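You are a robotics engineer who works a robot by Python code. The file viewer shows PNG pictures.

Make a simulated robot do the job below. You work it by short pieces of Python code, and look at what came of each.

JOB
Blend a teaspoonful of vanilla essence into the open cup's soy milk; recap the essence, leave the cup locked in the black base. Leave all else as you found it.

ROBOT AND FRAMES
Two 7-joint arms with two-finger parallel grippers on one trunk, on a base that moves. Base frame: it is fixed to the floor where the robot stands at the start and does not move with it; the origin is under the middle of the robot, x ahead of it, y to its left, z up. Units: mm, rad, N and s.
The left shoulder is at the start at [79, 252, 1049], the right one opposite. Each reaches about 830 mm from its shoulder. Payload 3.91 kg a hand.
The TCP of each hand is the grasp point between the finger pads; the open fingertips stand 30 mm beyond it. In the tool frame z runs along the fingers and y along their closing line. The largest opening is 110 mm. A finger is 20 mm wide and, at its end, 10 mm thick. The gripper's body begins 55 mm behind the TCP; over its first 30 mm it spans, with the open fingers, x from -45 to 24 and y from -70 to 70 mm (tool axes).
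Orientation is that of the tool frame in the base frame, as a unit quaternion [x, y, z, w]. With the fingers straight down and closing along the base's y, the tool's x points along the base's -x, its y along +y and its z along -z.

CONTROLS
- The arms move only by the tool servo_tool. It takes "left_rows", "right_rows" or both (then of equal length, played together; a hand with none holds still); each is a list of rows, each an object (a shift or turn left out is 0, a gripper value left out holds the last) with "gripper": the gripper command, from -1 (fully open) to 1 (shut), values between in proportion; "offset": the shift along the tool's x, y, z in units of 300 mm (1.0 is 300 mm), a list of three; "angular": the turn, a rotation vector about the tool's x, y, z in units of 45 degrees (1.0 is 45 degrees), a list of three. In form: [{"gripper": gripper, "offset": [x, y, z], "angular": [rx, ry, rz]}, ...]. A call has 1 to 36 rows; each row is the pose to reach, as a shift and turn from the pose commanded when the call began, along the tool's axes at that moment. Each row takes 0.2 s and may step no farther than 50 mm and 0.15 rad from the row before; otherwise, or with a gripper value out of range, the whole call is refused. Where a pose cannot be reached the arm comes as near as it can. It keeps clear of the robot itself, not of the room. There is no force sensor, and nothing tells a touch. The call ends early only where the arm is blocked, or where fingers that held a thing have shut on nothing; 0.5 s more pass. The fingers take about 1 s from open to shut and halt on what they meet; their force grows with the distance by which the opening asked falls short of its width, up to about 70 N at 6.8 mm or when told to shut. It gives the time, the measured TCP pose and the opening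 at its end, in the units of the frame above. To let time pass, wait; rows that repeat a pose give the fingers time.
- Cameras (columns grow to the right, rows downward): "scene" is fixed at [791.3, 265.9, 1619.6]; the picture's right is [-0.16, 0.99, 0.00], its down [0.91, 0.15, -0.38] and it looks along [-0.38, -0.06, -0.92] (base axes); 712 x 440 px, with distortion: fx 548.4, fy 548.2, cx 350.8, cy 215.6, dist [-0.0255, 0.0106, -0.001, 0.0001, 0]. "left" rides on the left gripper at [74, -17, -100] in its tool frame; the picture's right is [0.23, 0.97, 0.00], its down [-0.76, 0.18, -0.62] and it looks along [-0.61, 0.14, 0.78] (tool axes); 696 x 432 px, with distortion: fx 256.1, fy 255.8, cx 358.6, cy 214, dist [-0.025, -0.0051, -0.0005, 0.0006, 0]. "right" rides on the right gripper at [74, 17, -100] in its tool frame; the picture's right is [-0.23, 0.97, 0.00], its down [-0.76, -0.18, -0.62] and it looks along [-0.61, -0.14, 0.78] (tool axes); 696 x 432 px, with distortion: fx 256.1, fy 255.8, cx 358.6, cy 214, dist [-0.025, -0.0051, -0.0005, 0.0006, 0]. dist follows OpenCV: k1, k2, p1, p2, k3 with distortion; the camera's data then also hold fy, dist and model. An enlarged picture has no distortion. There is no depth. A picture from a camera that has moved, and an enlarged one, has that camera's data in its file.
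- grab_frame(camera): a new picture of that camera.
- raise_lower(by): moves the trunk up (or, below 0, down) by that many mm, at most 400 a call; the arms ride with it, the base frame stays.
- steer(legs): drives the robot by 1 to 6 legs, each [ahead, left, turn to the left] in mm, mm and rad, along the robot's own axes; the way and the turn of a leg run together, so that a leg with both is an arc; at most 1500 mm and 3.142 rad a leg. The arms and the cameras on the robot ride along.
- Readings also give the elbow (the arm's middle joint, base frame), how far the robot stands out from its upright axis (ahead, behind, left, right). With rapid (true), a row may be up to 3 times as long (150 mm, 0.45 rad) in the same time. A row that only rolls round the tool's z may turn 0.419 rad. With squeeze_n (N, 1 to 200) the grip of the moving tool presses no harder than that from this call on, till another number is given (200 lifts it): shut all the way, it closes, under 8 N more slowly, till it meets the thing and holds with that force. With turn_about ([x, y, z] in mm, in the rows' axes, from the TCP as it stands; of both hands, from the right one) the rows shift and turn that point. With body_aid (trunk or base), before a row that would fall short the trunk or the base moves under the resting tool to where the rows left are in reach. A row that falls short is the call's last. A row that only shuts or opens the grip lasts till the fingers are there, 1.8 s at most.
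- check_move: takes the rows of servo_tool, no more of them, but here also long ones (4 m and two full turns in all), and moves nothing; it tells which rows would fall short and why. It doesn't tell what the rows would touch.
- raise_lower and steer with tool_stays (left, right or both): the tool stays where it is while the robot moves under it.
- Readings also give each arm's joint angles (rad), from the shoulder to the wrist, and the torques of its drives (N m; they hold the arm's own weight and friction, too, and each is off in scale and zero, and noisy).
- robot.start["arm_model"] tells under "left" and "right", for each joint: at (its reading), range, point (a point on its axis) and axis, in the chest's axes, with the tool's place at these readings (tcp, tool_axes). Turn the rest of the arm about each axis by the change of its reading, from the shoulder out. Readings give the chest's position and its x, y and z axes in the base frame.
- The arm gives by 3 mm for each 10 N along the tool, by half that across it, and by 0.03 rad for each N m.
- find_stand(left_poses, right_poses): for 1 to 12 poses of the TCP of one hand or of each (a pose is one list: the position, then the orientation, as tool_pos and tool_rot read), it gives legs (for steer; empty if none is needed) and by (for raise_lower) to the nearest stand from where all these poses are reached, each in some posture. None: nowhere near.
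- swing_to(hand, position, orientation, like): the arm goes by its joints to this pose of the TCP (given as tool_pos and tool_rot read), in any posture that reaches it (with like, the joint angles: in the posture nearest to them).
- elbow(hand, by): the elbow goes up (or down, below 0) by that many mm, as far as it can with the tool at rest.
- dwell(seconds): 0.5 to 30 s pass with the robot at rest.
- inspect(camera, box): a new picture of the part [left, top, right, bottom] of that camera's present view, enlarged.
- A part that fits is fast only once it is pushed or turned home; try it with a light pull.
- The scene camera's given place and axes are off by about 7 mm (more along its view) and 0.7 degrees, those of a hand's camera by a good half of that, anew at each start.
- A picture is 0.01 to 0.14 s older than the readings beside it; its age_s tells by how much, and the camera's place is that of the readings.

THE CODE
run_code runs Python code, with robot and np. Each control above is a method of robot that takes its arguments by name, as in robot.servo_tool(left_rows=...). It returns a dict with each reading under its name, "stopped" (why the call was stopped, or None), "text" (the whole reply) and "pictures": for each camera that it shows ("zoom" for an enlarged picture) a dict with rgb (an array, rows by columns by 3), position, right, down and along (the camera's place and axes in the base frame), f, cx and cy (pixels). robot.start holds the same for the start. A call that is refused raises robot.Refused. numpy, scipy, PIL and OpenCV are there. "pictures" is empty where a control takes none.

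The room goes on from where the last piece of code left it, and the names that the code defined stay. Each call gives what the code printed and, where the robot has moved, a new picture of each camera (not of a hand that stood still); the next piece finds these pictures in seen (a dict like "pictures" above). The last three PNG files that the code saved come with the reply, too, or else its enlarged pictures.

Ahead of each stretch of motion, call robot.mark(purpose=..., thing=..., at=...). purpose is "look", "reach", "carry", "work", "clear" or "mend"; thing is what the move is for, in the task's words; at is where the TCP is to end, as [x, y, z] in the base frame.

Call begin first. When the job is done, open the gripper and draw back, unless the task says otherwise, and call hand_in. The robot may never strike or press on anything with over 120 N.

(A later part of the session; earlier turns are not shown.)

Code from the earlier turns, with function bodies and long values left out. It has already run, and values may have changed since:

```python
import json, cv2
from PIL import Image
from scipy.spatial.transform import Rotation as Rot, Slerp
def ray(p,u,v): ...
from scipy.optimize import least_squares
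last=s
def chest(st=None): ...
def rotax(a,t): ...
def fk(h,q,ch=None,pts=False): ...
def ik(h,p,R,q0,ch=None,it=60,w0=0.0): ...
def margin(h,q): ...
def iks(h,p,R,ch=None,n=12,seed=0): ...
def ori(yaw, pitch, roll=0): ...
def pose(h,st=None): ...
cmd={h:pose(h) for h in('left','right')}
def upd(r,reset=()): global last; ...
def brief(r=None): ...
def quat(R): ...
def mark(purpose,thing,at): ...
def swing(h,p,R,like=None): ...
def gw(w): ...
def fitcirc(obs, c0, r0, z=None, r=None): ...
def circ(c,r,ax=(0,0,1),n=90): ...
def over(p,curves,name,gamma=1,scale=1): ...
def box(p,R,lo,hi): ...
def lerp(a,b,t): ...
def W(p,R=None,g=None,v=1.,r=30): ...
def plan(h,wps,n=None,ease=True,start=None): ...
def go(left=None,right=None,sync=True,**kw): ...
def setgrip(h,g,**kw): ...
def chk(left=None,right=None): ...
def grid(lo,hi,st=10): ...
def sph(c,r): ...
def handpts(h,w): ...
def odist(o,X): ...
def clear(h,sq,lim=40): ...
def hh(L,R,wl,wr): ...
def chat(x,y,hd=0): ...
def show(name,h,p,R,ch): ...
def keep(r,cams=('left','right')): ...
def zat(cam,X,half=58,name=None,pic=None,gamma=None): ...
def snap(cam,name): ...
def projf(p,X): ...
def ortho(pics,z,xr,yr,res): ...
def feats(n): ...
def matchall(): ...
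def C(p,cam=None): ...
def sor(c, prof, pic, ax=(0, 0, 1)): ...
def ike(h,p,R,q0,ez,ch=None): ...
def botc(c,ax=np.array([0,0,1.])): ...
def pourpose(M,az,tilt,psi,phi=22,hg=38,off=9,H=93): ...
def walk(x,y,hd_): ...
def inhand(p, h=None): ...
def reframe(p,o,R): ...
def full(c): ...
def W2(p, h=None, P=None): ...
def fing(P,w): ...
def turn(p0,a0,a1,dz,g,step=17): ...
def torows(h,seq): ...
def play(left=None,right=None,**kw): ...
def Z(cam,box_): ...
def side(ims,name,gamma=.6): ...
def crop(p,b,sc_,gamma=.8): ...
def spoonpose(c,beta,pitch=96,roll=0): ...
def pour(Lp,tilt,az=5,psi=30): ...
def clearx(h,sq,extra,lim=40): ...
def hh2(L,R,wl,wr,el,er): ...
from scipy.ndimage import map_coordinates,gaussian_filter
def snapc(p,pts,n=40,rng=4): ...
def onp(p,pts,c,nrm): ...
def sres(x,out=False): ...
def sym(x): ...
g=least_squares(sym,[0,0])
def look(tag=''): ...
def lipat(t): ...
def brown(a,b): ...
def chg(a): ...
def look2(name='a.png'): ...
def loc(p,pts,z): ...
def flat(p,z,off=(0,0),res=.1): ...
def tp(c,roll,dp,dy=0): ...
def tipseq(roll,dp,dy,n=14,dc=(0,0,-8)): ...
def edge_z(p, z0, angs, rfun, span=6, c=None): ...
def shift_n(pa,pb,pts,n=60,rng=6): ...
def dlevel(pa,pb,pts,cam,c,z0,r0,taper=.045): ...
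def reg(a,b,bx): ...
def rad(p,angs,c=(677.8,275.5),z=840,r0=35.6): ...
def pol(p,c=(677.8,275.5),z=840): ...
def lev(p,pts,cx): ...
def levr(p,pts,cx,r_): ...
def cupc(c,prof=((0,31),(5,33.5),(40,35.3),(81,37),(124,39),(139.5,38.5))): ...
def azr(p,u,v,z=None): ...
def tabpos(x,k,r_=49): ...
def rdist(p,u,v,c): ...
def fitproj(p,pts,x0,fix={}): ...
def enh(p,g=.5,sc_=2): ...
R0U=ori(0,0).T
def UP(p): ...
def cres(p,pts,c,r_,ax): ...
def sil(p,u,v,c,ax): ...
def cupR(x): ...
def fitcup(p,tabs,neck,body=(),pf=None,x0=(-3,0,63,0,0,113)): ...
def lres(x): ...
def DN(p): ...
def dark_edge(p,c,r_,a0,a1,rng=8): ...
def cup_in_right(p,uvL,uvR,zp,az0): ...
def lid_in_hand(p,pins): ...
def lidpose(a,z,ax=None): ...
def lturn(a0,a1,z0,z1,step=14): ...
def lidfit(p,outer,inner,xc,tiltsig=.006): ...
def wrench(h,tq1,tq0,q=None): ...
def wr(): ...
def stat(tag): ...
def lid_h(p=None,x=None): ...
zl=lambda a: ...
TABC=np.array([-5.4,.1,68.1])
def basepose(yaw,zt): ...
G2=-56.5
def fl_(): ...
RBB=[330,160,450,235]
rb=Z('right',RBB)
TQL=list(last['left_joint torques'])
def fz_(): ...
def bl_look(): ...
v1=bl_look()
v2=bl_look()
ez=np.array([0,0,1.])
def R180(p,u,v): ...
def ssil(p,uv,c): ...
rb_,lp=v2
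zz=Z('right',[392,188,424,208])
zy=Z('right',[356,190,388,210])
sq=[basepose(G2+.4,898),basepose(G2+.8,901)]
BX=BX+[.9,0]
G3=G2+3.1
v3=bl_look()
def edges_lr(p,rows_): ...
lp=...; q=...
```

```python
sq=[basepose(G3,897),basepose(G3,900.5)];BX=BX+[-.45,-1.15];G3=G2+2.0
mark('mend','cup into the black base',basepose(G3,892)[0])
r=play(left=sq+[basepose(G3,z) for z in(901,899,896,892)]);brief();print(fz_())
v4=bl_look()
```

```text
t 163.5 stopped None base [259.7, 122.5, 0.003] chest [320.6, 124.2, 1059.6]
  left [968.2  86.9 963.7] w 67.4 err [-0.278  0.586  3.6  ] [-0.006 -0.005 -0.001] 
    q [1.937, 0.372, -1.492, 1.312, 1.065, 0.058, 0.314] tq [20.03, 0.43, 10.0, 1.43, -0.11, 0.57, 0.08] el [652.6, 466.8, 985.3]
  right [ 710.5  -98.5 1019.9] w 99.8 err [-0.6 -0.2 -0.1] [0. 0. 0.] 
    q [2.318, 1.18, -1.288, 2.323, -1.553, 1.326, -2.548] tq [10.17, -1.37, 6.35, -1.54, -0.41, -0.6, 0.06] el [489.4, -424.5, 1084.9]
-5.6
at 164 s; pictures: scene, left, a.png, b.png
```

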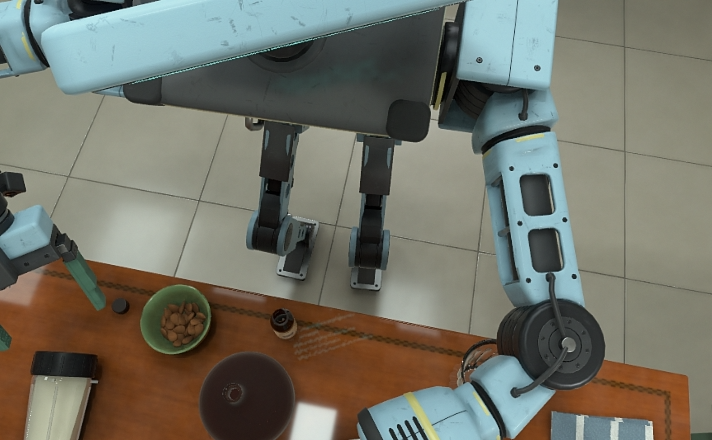

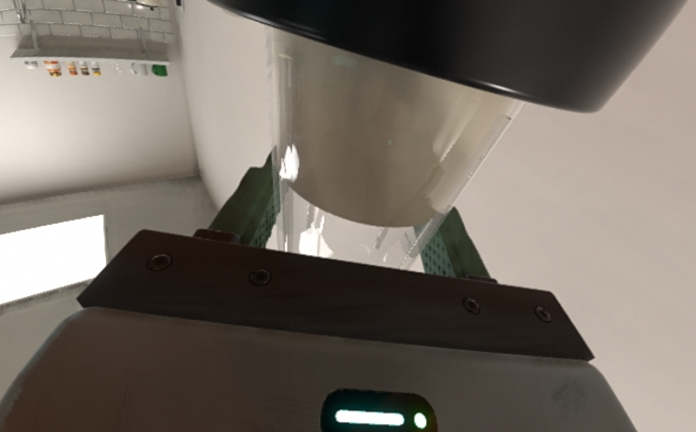

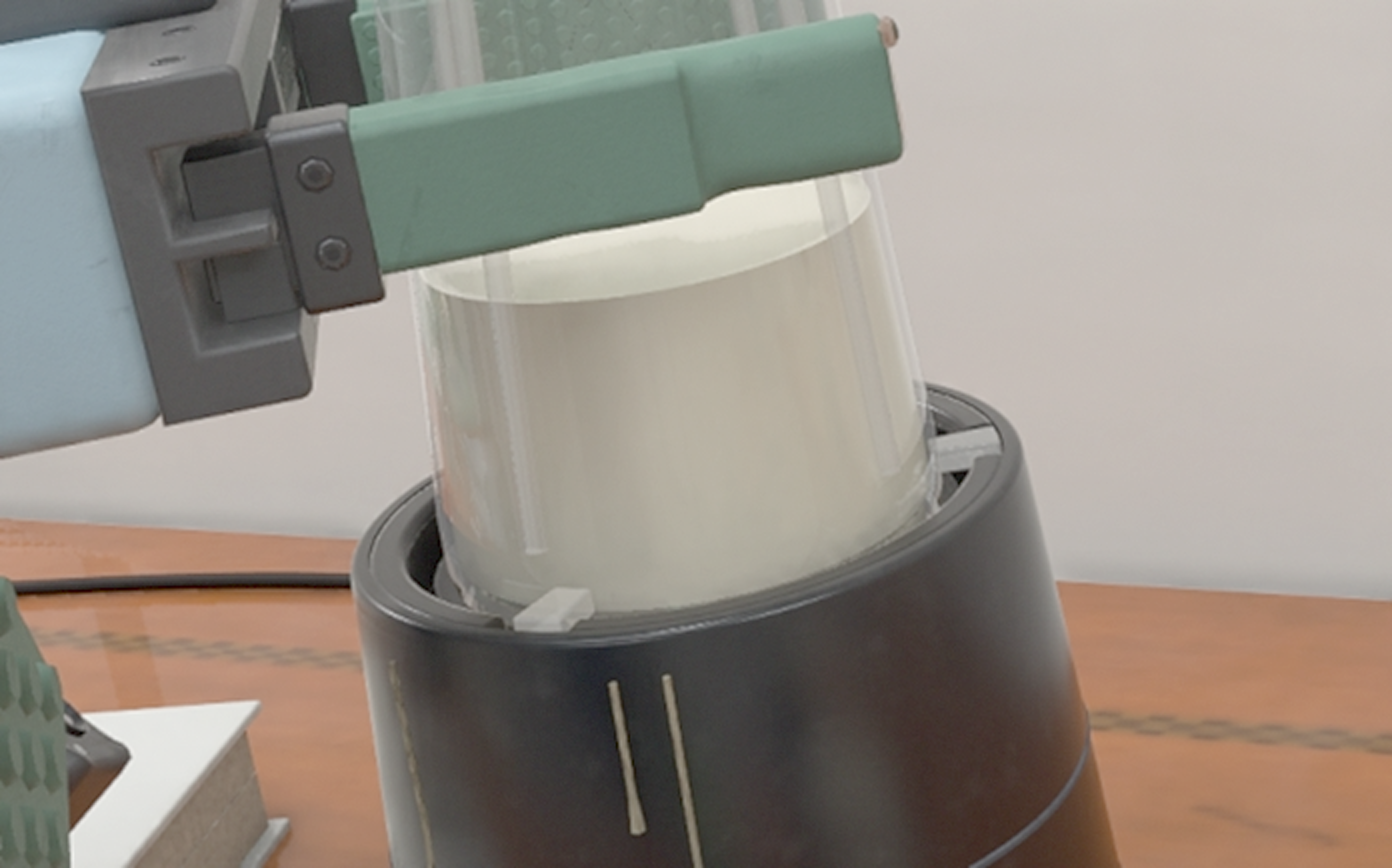

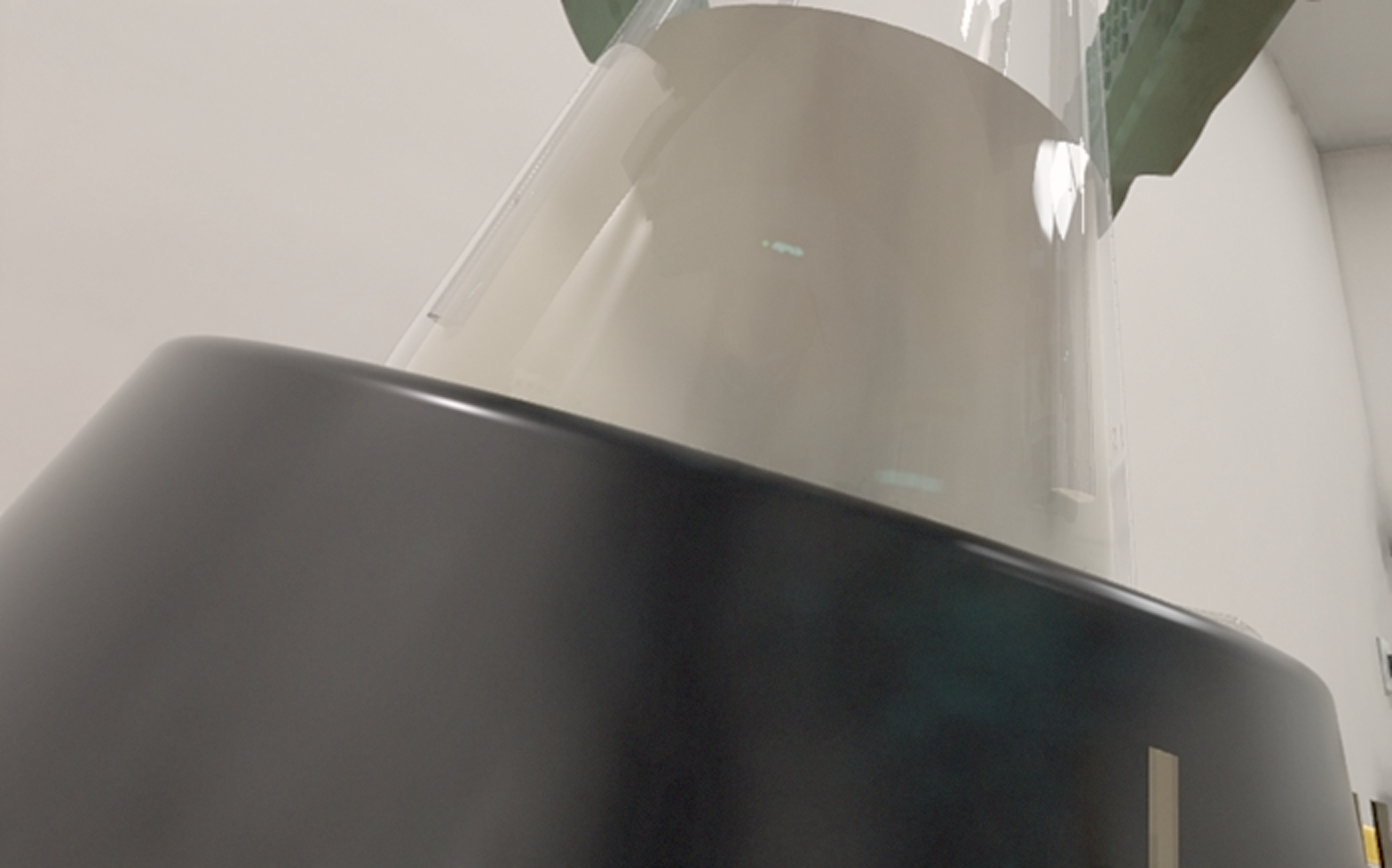

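```python
BX=BX+[-.35,.5]
mark('work','cup into the black base',basepose(G3,877)[0])
r=play(left=[basepose(G3,z) for z in(889,885,881,877)]);brief();print(fz_())
v5=bl_look()
```

```text
t 164.6 stopped None base [259.7, 122.5, 0.003] chest [319.1, 122.4, 1059.6]
  left [967.   86.5 959.2] w 67.4 err [-1.128 -0.314 14.1  ] [-0.011 -0.012 -0.002] 
    q [1.922, 0.368, -1.491, 1.304, 1.056, 0.077, 0.309] tq [8.67, 0.79, 0.2, 1.27, -0.16, -1.46, 0.08] el [649.1, 469.6, 977.6]
  right [ 710.   -97.7 1020.8] w 99.8 err [-1.1  0.6  0.8] [0. 0. 0.] 
    q [2.318, 1.18, -1.288, 2.323, -1.553, 1.326, -2.548] tq [10.38, -0.76, 6.43, -1.36, -0.37, -0.56, 0.07] el [489.4, -424.5, 1084.9]
-24.0
at 165 s; pictures: scene, left, a.png, b.png
```

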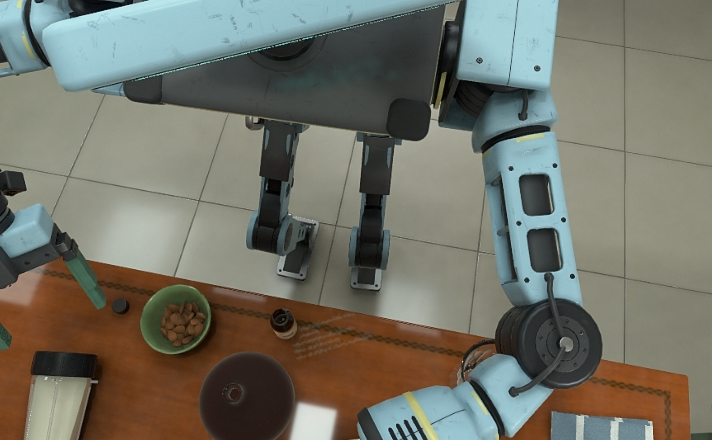

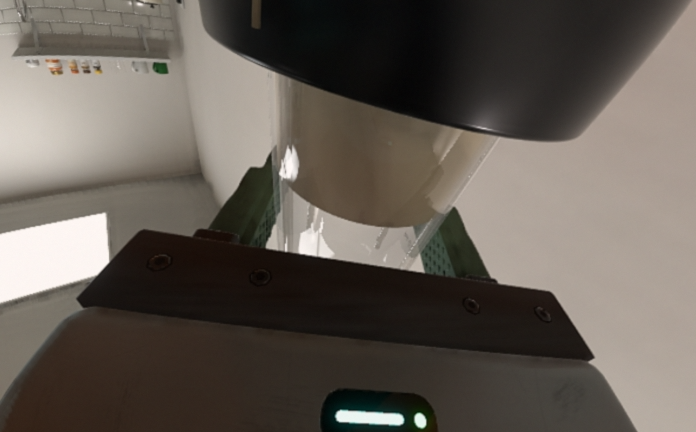

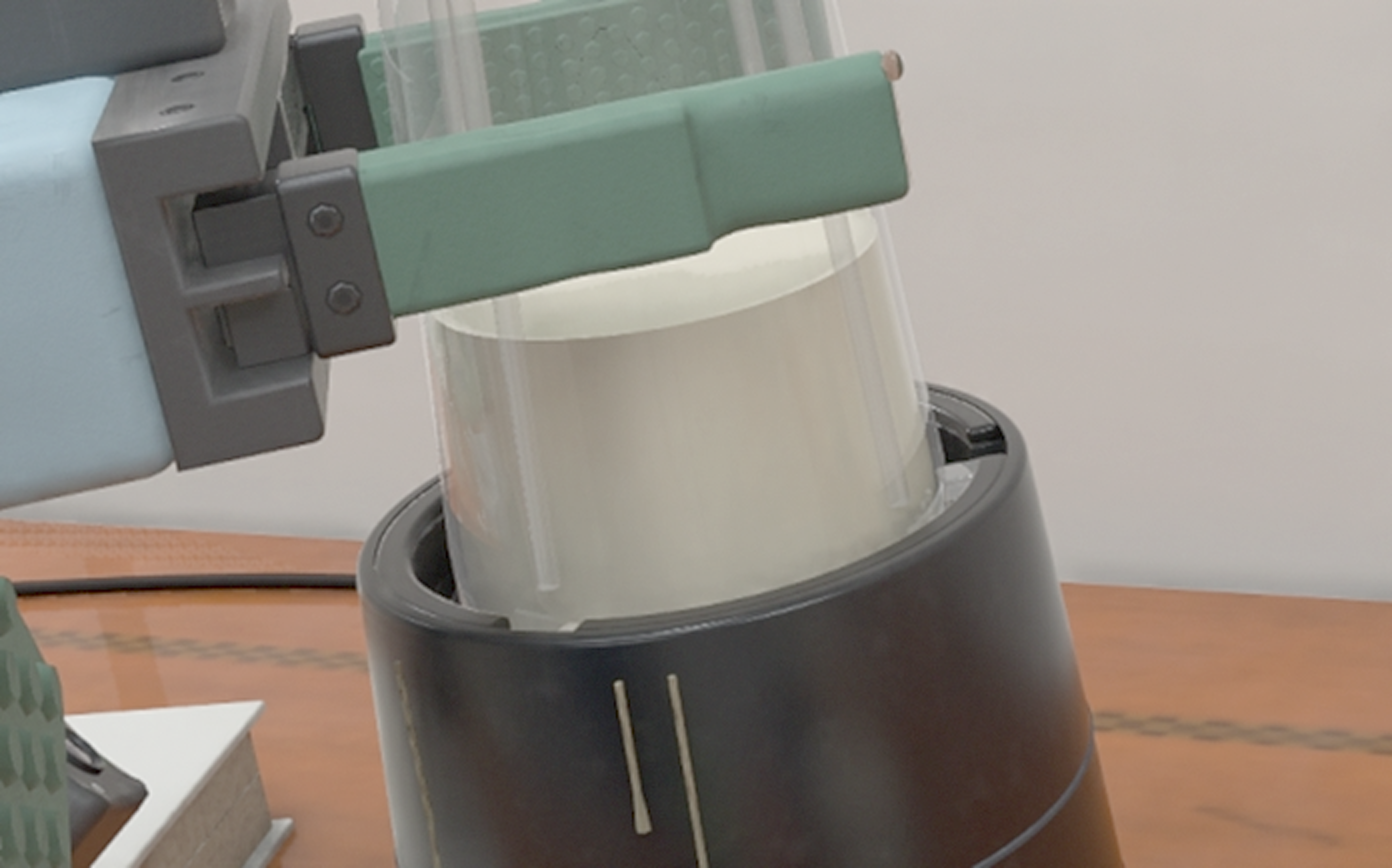

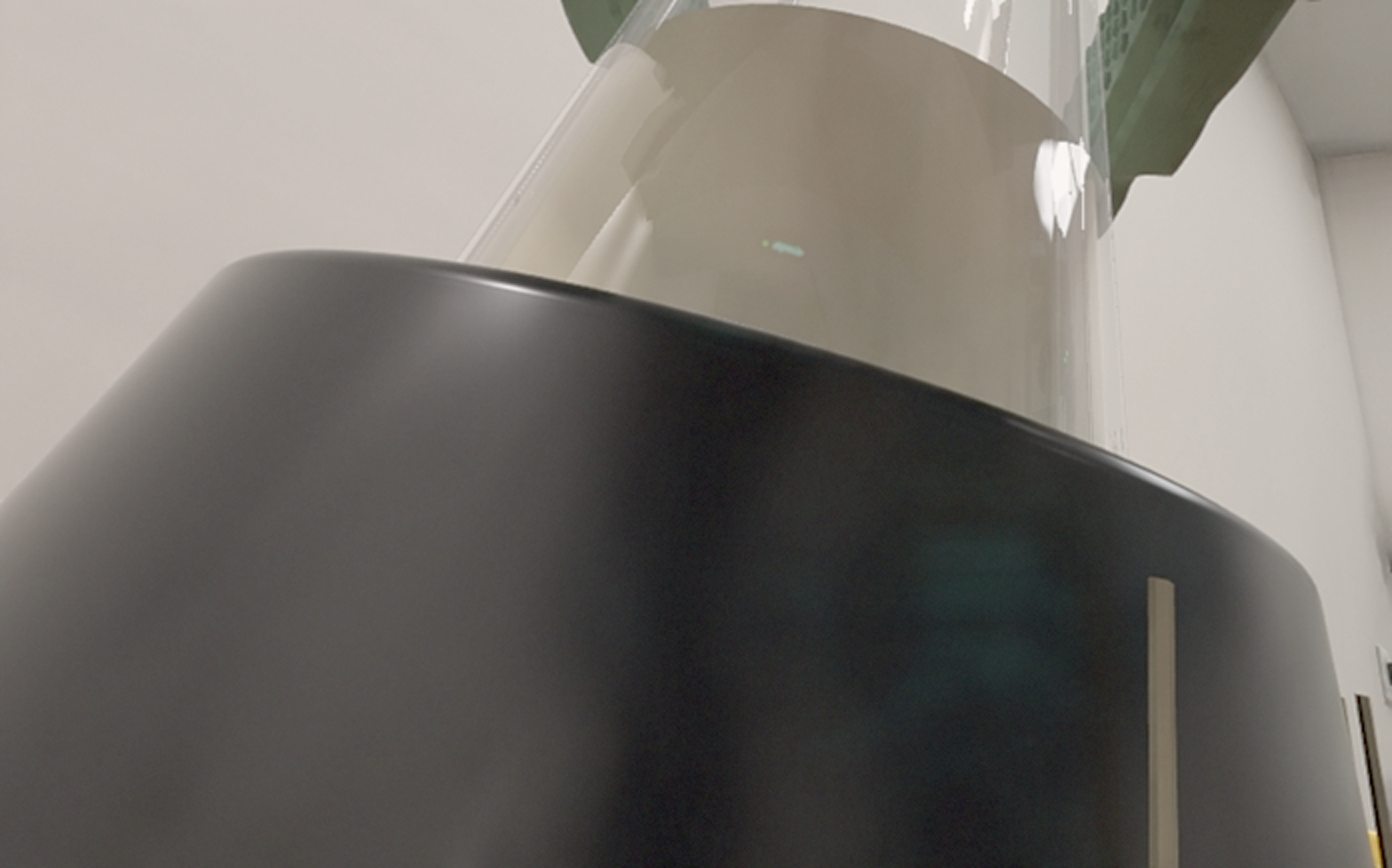

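```python
def basemark(p):
    im=p['rgb'].astype(float).mean(2)[::-1,::-1];y=im[360:372].mean(0);seg=y[250:400];k=np.where(seg>seg.min()+.55*(seg.max()-seg.min()))[0];e=abs(np.gradient(y[165:215])).argmax()+165;e2=abs(np.gradient(y[525:570])).argmax()+525
    return round(float(250+k.mean()-(e+e2)/2),1)
print(basemark(v4[0]),basemark(v5[0]));bm0=basemark(v5[0]);GY=G3
mark('work','cup locked in the black base',basepose(G3-25,876)[0])
for d in(11,9,4,3):
    n=max(2,int(d/2.5));r=play(left=[basepose(GY-d*(i+1)/n,876) for i in range(n)]);GY-=d
    v6=bl_look();p_,R_=pose('left');ye=Rot.from_matrix(R_@cmd['left'][1].T).as_rotvec()[2]
    print(round(G3-GY),'mark',basemark(v6[0]),'yawerr %.3f'%ye,'z',p_[2],fz_(),last['left_joint torques'],last['t'])
    if r['stopped'] or abs(basemark(v6[0])-bm0)>3 or ye>.03: break
brief()
```

```text
-40.8 -41.0
11 mark -47.5 yawerr 0.003 z 960.0 -26.1 [8.87, 0.49, -1.62, 0.82, -0.95, -1.44, -0.13] 166.7
t 166.7 stopped None base [259.8, 122.5, 0.003] chest [318.9, 122.2, 1059.5]
  left [966.3  86.5 960. ] w 67.4 err [-0.941  0.22  15.9  ] [-0.015 -0.01   0.003] 
    q [2.197, 0.295, -1.986, 1.147, 1.0, 0.49, 0.73] tq [8.87, 0.49, -1.62, 0.82, -0.95, -1.44, -0.13] el [661.3, 448.0, 1050.5]
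  right [ 709.7  -98.  1021. ] w 99.8 err [-1.4  0.3  1. ] [0. 0. 0.] 
    q [2.318, 1.18, -1.288, 2.323, -1.553, 1.326, -2.548] tq [10.37, -1.18, 6.52, -1.71, -0.35, -0.59, 0.03] el [489.4, -424.5, 1084.9]
at 167 s; pictures: scene, left, a.png, b.png
```

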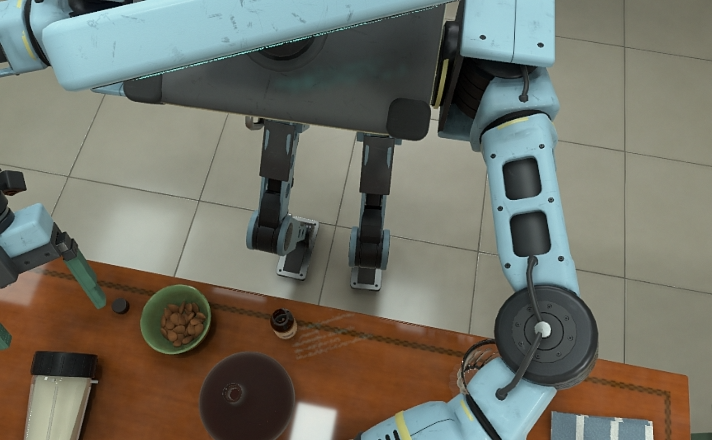

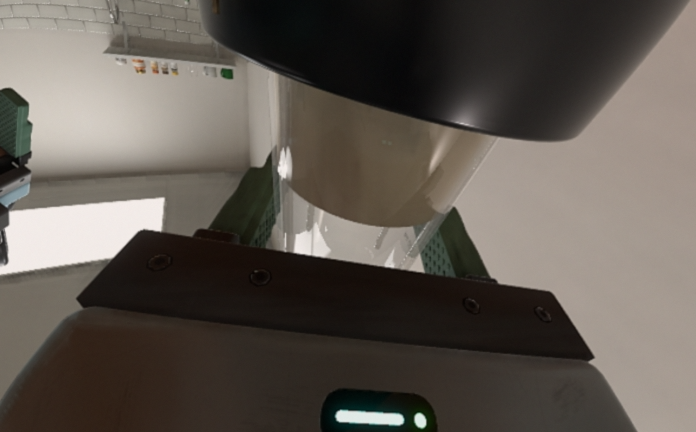

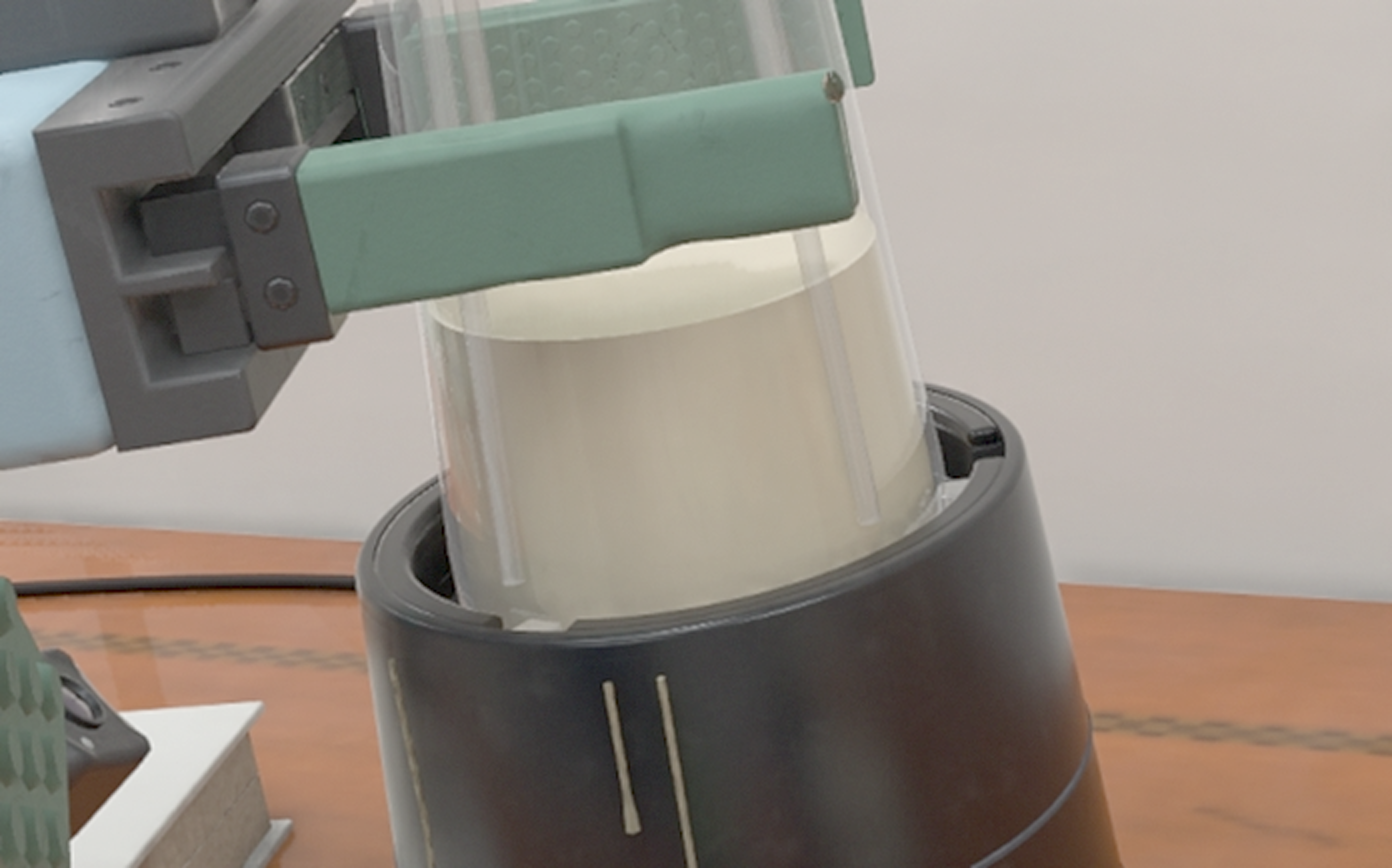

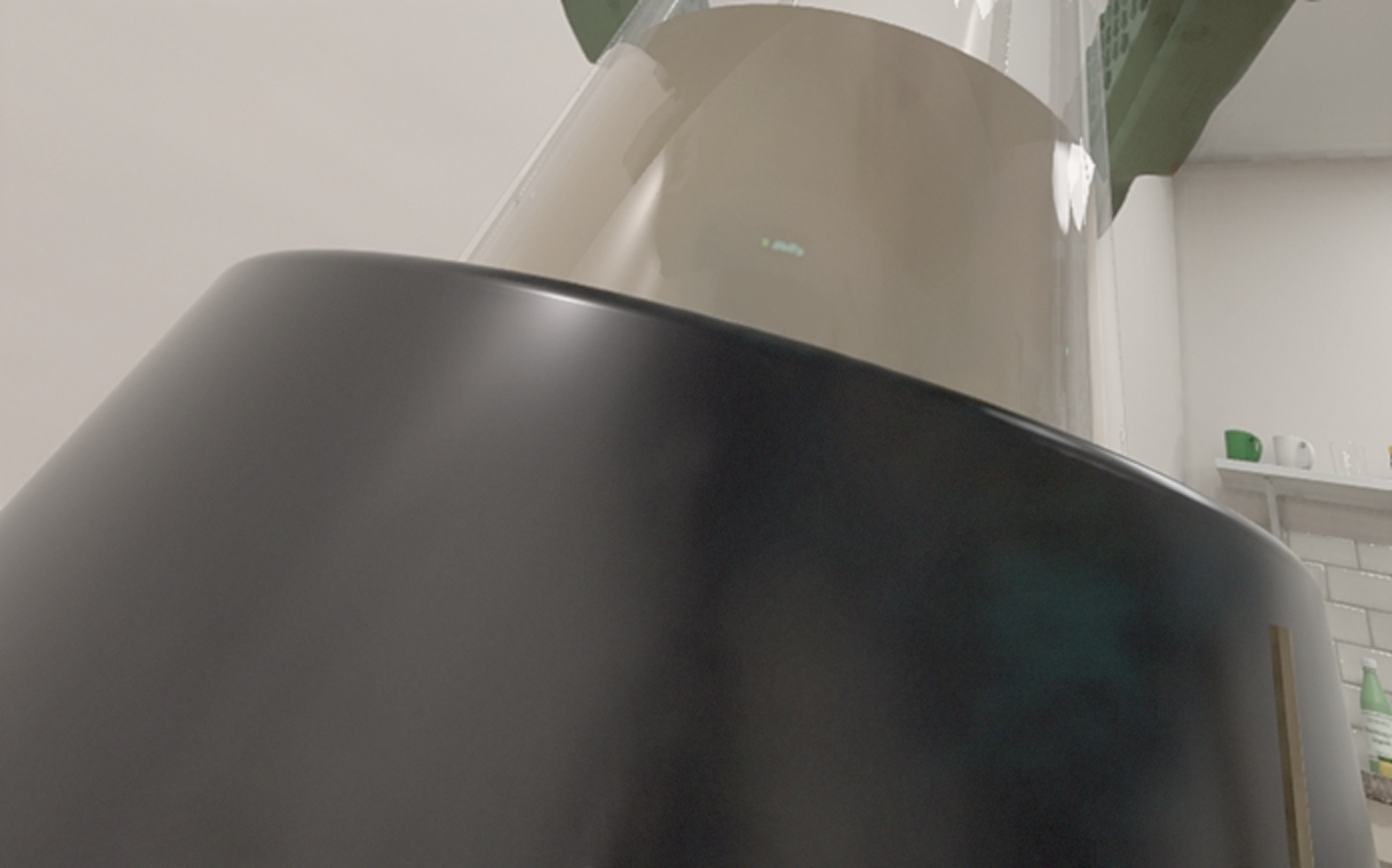

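```python
brief()
v=bl_look();print(basemark(v[0]),fz_())
s=full('scene');Image.fromarray(s['rgb']).save('c.png')
print(TABC,R0U,BX)
print(basepose(GY,876)[0],basepose(-80,876)[0])
```

```text
t 166.7 stopped None base [259.8, 122.5, 0.003] chest [318.9, 122.2, 1059.5]
  left [966.3  86.5 960. ] w 67.4 err [-0.941  0.22  15.9  ] [-0.015 -0.01   0.003] 
    q [2.197, 0.295, -1.986, 1.147, 1.0, 0.49, 0.73] tq [8.87, 0.49, -1.62, 0.82, -0.95, -1.44, -0.13] el [661.3, 448.0, 1050.5]
  right [ 709.7  -98.  1021. ] w 99.8 err [-1.4  0.3  1. ] [0. 0. 0.] 
    q [2.318, 1.18, -1.288, 2.323, -1.553, 1.326, -2.548] tq [10.37, -1.18, 6.52, -1.71, -0.35, -0.59, 0.03] el [489.4, -424.5, 1084.9]
-47.0 -26.1
[-5.4  0.1 68.1] [[ 0.  0.  1.]
 [ 0. -1.  0.]
 [ 1.  0.  0.]] [964.911  91.153]
[967.241  86.28  944.1  ] [965.947  85.852 944.1  ]
at 171 s; pictures: a.png, b.png, c.png
```

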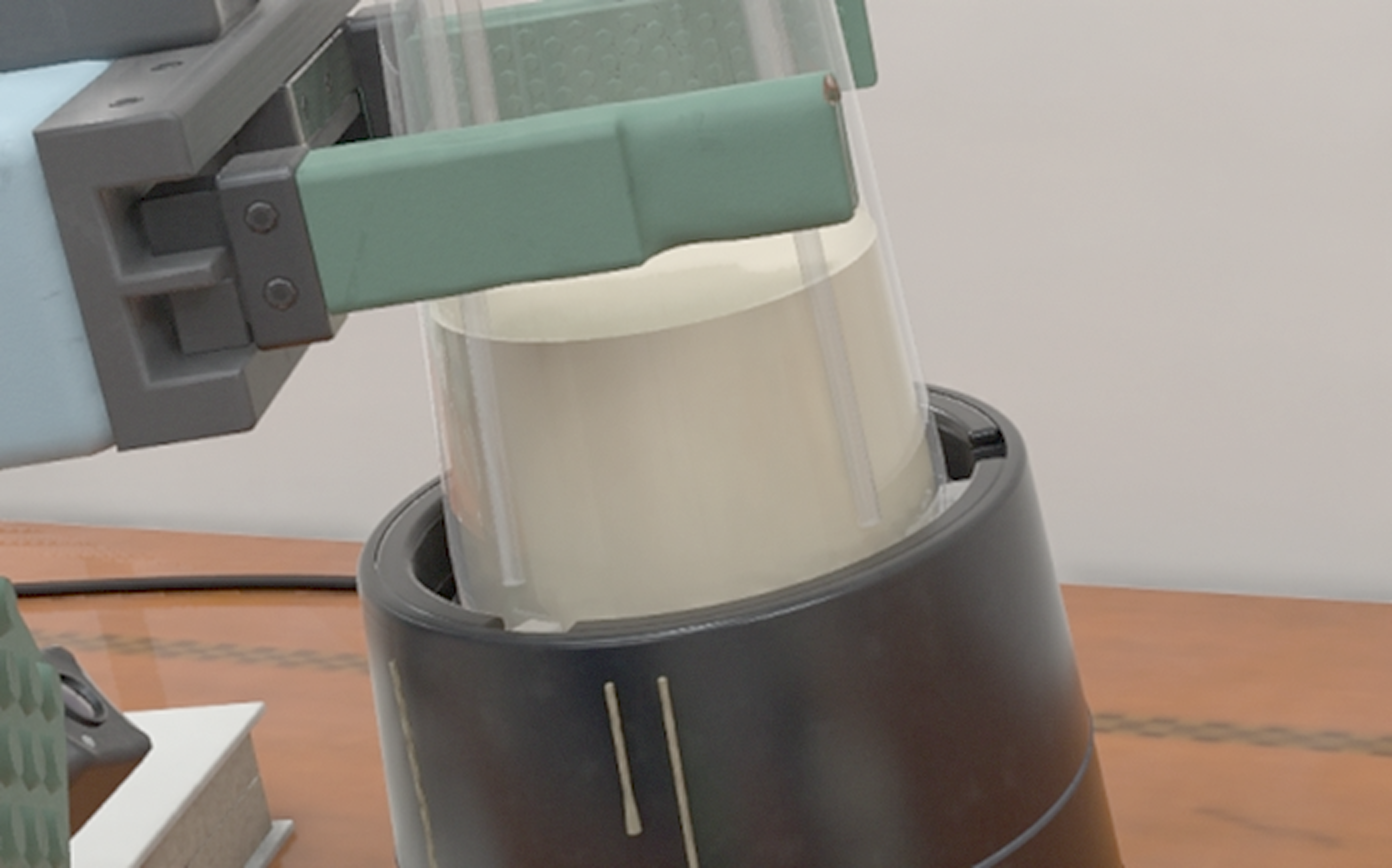

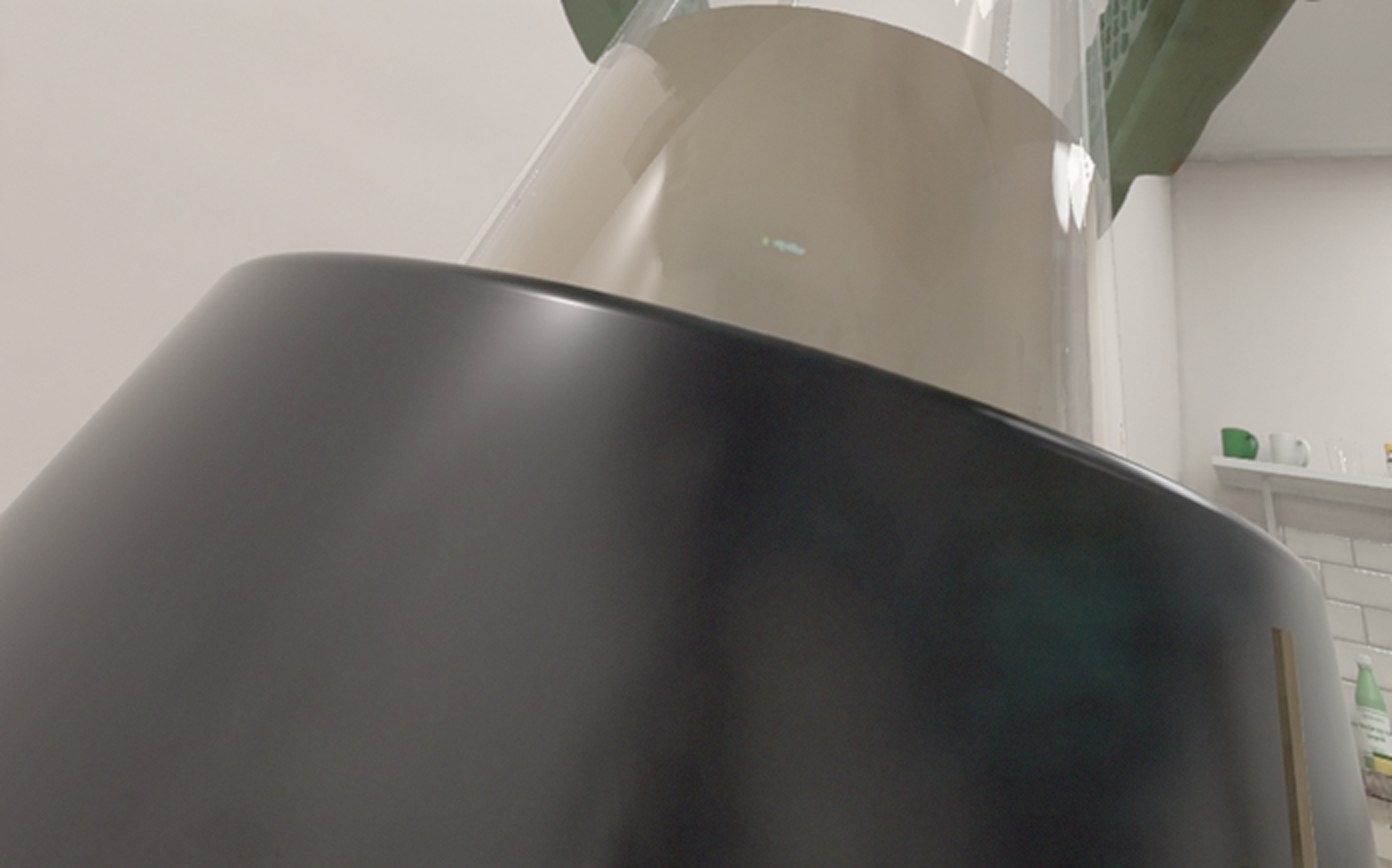

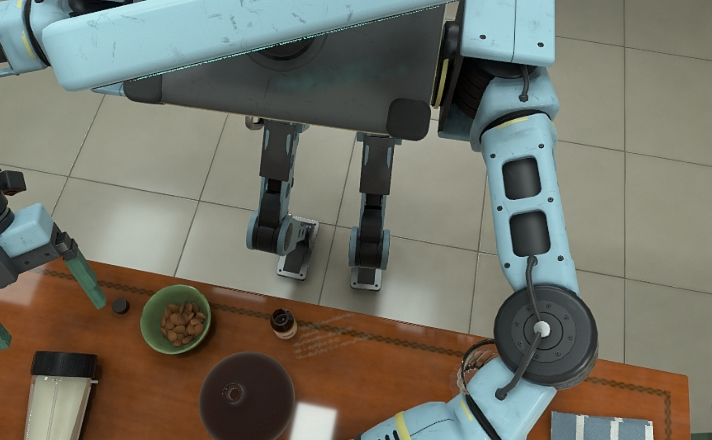

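```python
mark('work','cup locked in the black base',basepose(-79,890)[0])
sq=[basepose(y,876) for y in (-67.5,-70.5,-73.5,-76.5,-78.5)]
r=play(left=sq);GY=-78.5
brief();v=bl_look();print(basemark(v[0]),fz_())
```

```text
t 172.2 stopped None base [259.7, 122.5, 0.005] chest [318.7, 122.5, 1059.5]
  left [964.   86.1 960.4] w 67.4 err [-2.086  0.219 16.3  ] [-0.009 -0.004  0.019] 
    q [2.227, 0.178, -2.161, 0.887, 0.833, 0.836, 1.038] tq [10.37, 0.08, -0.99, 1.11, -1.45, -0.96, 0.01] el [670.5, 411.0, 1059.0]
  right [ 709.5  -97.6 1021.3] w 99.8 err [-1.6  0.7  1.3] [-0.001  0.002  0.002] 
    q [2.318, 1.18, -1.288, 2.323, -1.553, 1.326, -2.548] tq [10.75, -1.25, 6.64, -1.61, -0.35, -0.63, 0.06] el [489.4, -424.5, 1084.9]
-36.3 -24.3
at 173 s; pictures: scene, left, a.png, b.png
```

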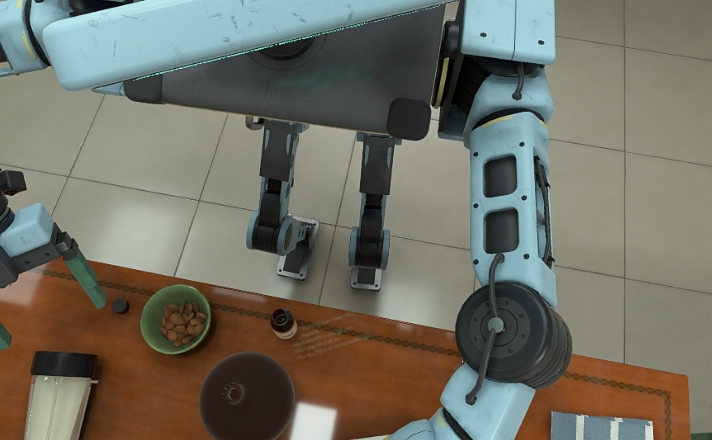

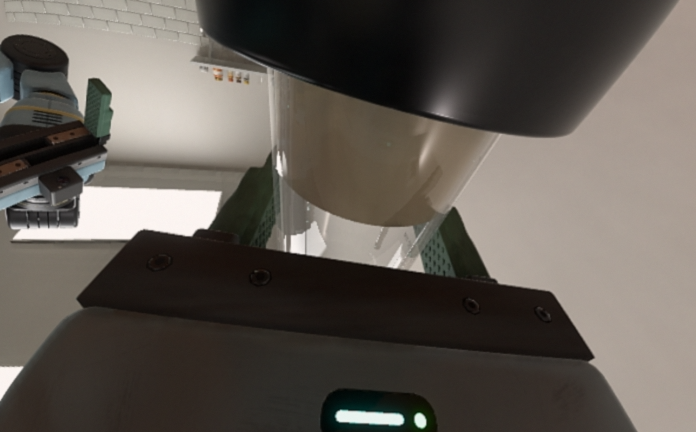

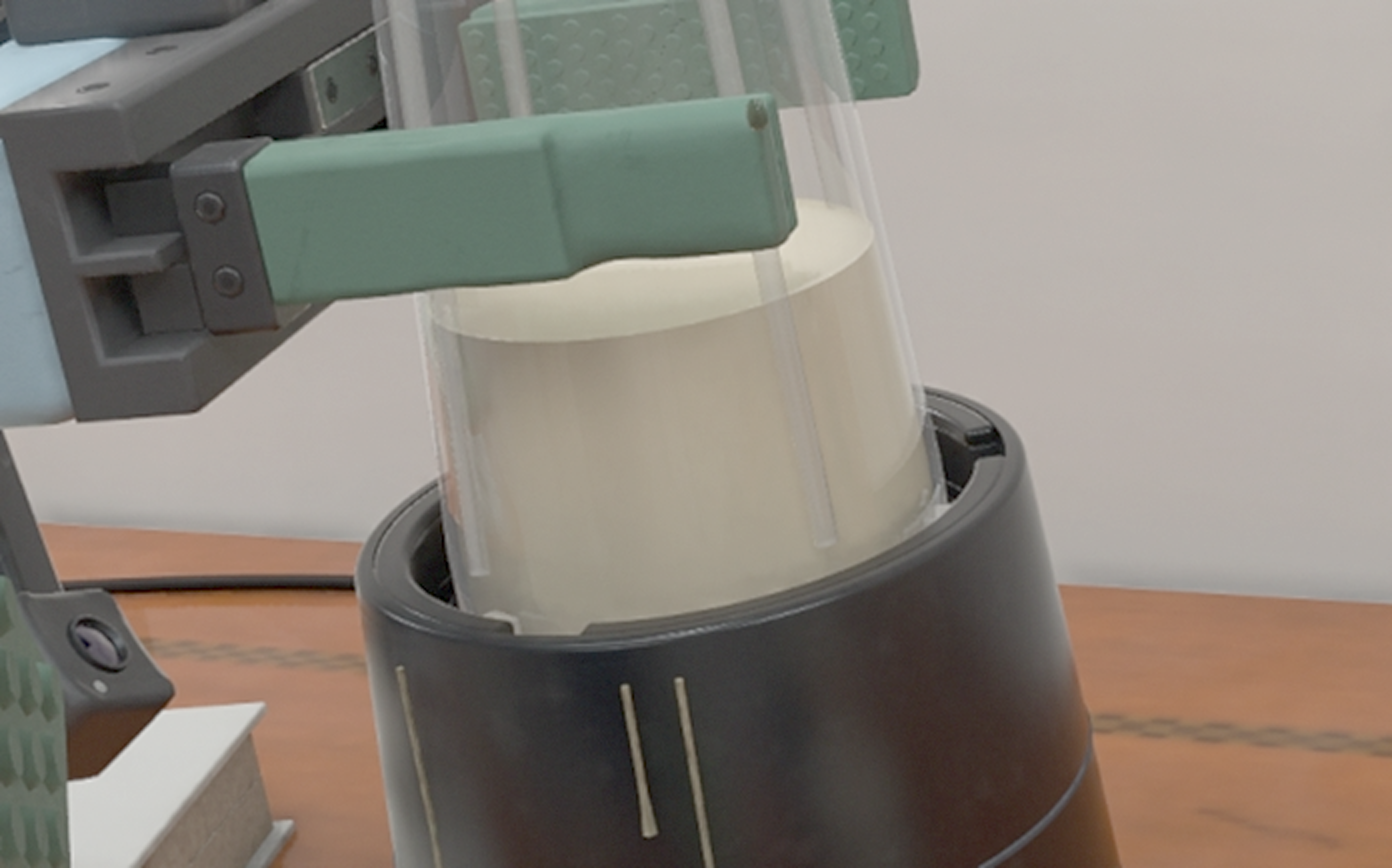

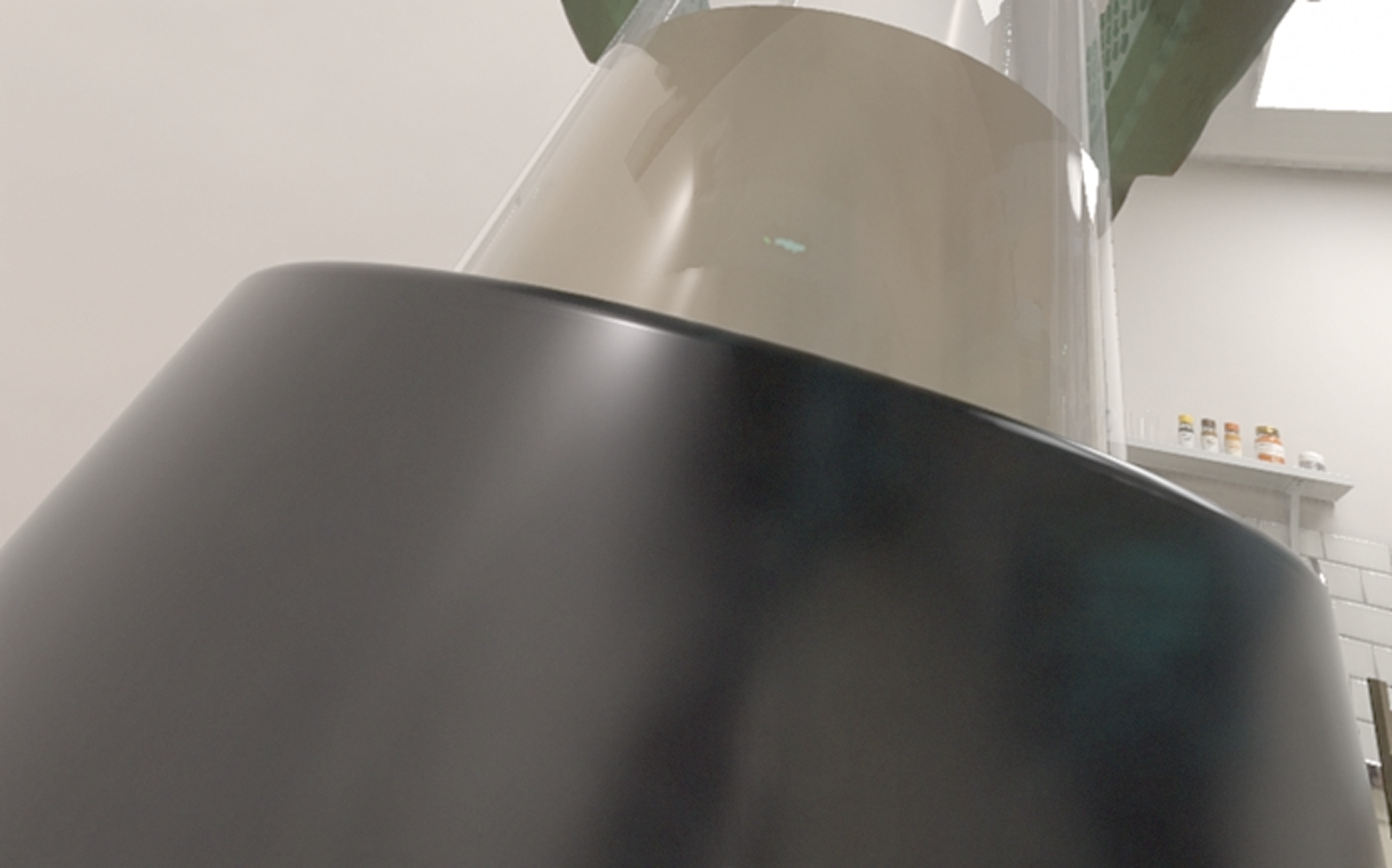

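```python
print(RBB)
def sub(x0,y0,x1,y1):
    # box in flipped zoom coords (1392x868) -> camera box
    l,t,r_,b=RBB;fx=lambda x:r_-(r_-l)*x/1392;fy=lambda y:b-(b-t)*y/868
    return [fx(x1),fy(y1),fx(x0),fy(y0)]
for nm,bx in(('a.png',(330,460,730,710)),('b.png',(740,340,1100,570))):
    p=Z('right',[round(x) for x in sub(*bx)]);Image.fromarray(enh(p,.5)[::-1,::-1]).save(nm)
v2=Z('right',RBB);print(basemark(v2))
print(wrench('left',last['left_joint torques'],TQL))
```

```text
[330, 160, 450, 235]
-39.0
[ 20.725  -2.264 -29.339  -2.041  -0.33   -2.973]
at 176 s; pictures: a.png, b.png
```

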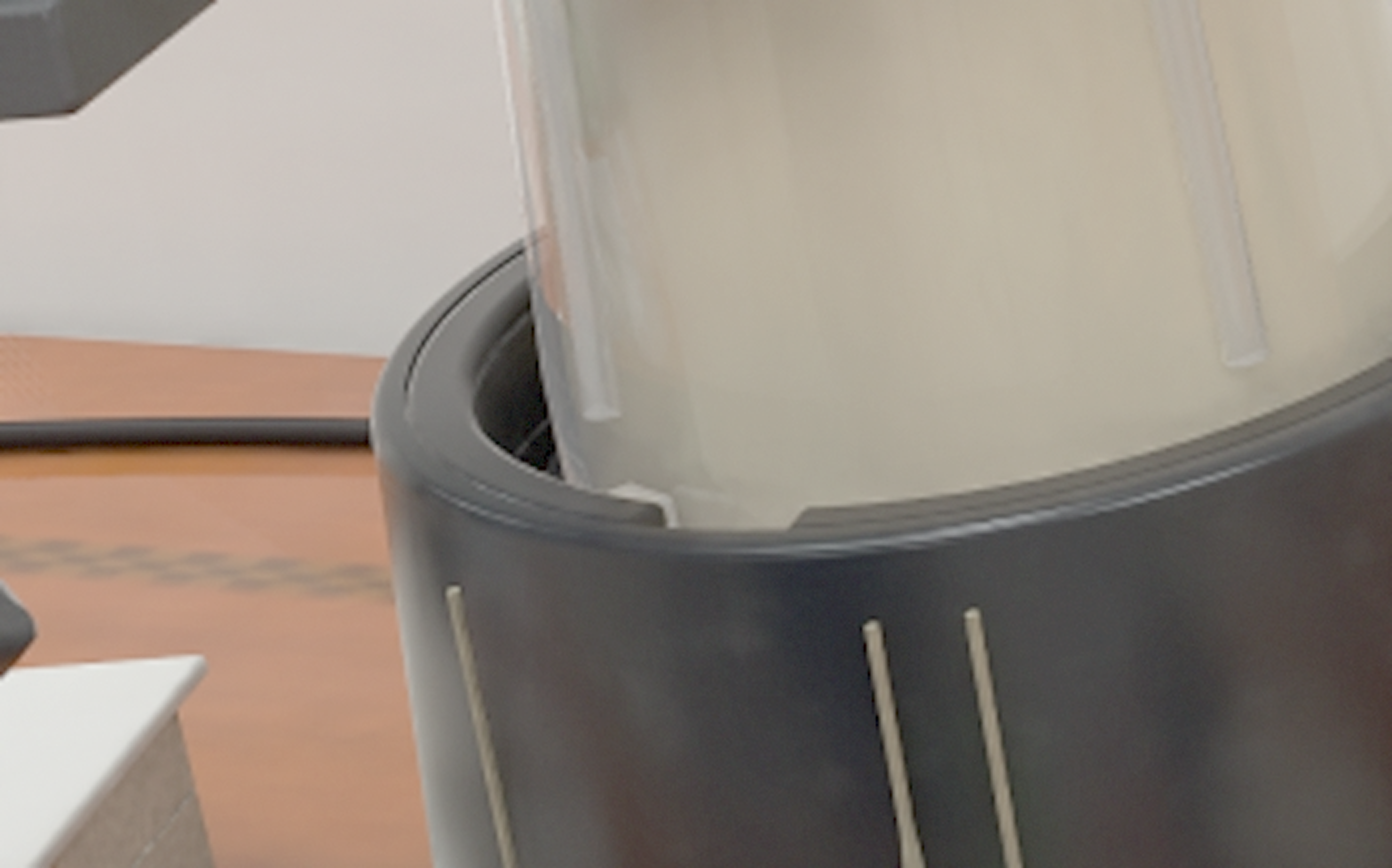

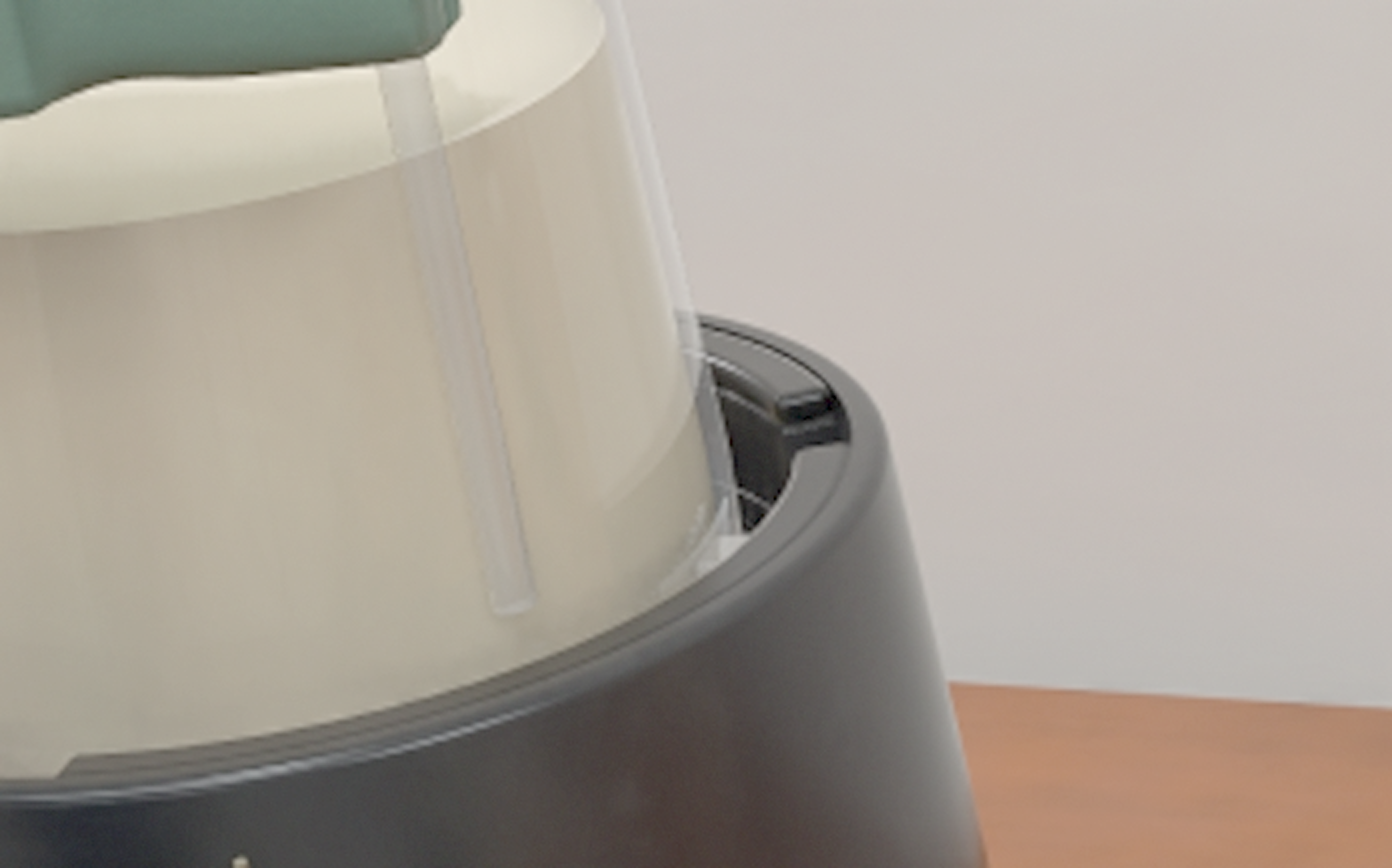

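```python
ser=[]
for i in range(8):
    r=robot.inspect(camera='right',box=RBB);p=r['pictures']['zoom'];ser.append(p)
    print(r['t'],basemark(p),r['left_tool_pos'] if 'left_tool_pos' in r else '',r.get('left_joint torques'))
print(r['text'][:1500])
g=[p['rgb'].astype(float).mean(2) for p in ser]
g=[x/x.mean() for x in g]
sd=np.std(g,0);Image.fromarray(np.clip(sd*1500,0,255).astype(np.uint8)[::-1,::-1]).save('a.png')
```

```text
Traceback (most recent call last):
  File "code110", line 4, in <module>
    print(r['t'],basemark(p),r['left_tool_pos'] if 'left_tool_pos' in r else '',r.get('left_joint torques'))
          ~^^^^^
KeyError: 't'
at 178 s; pictures: 460_zoom.png
```

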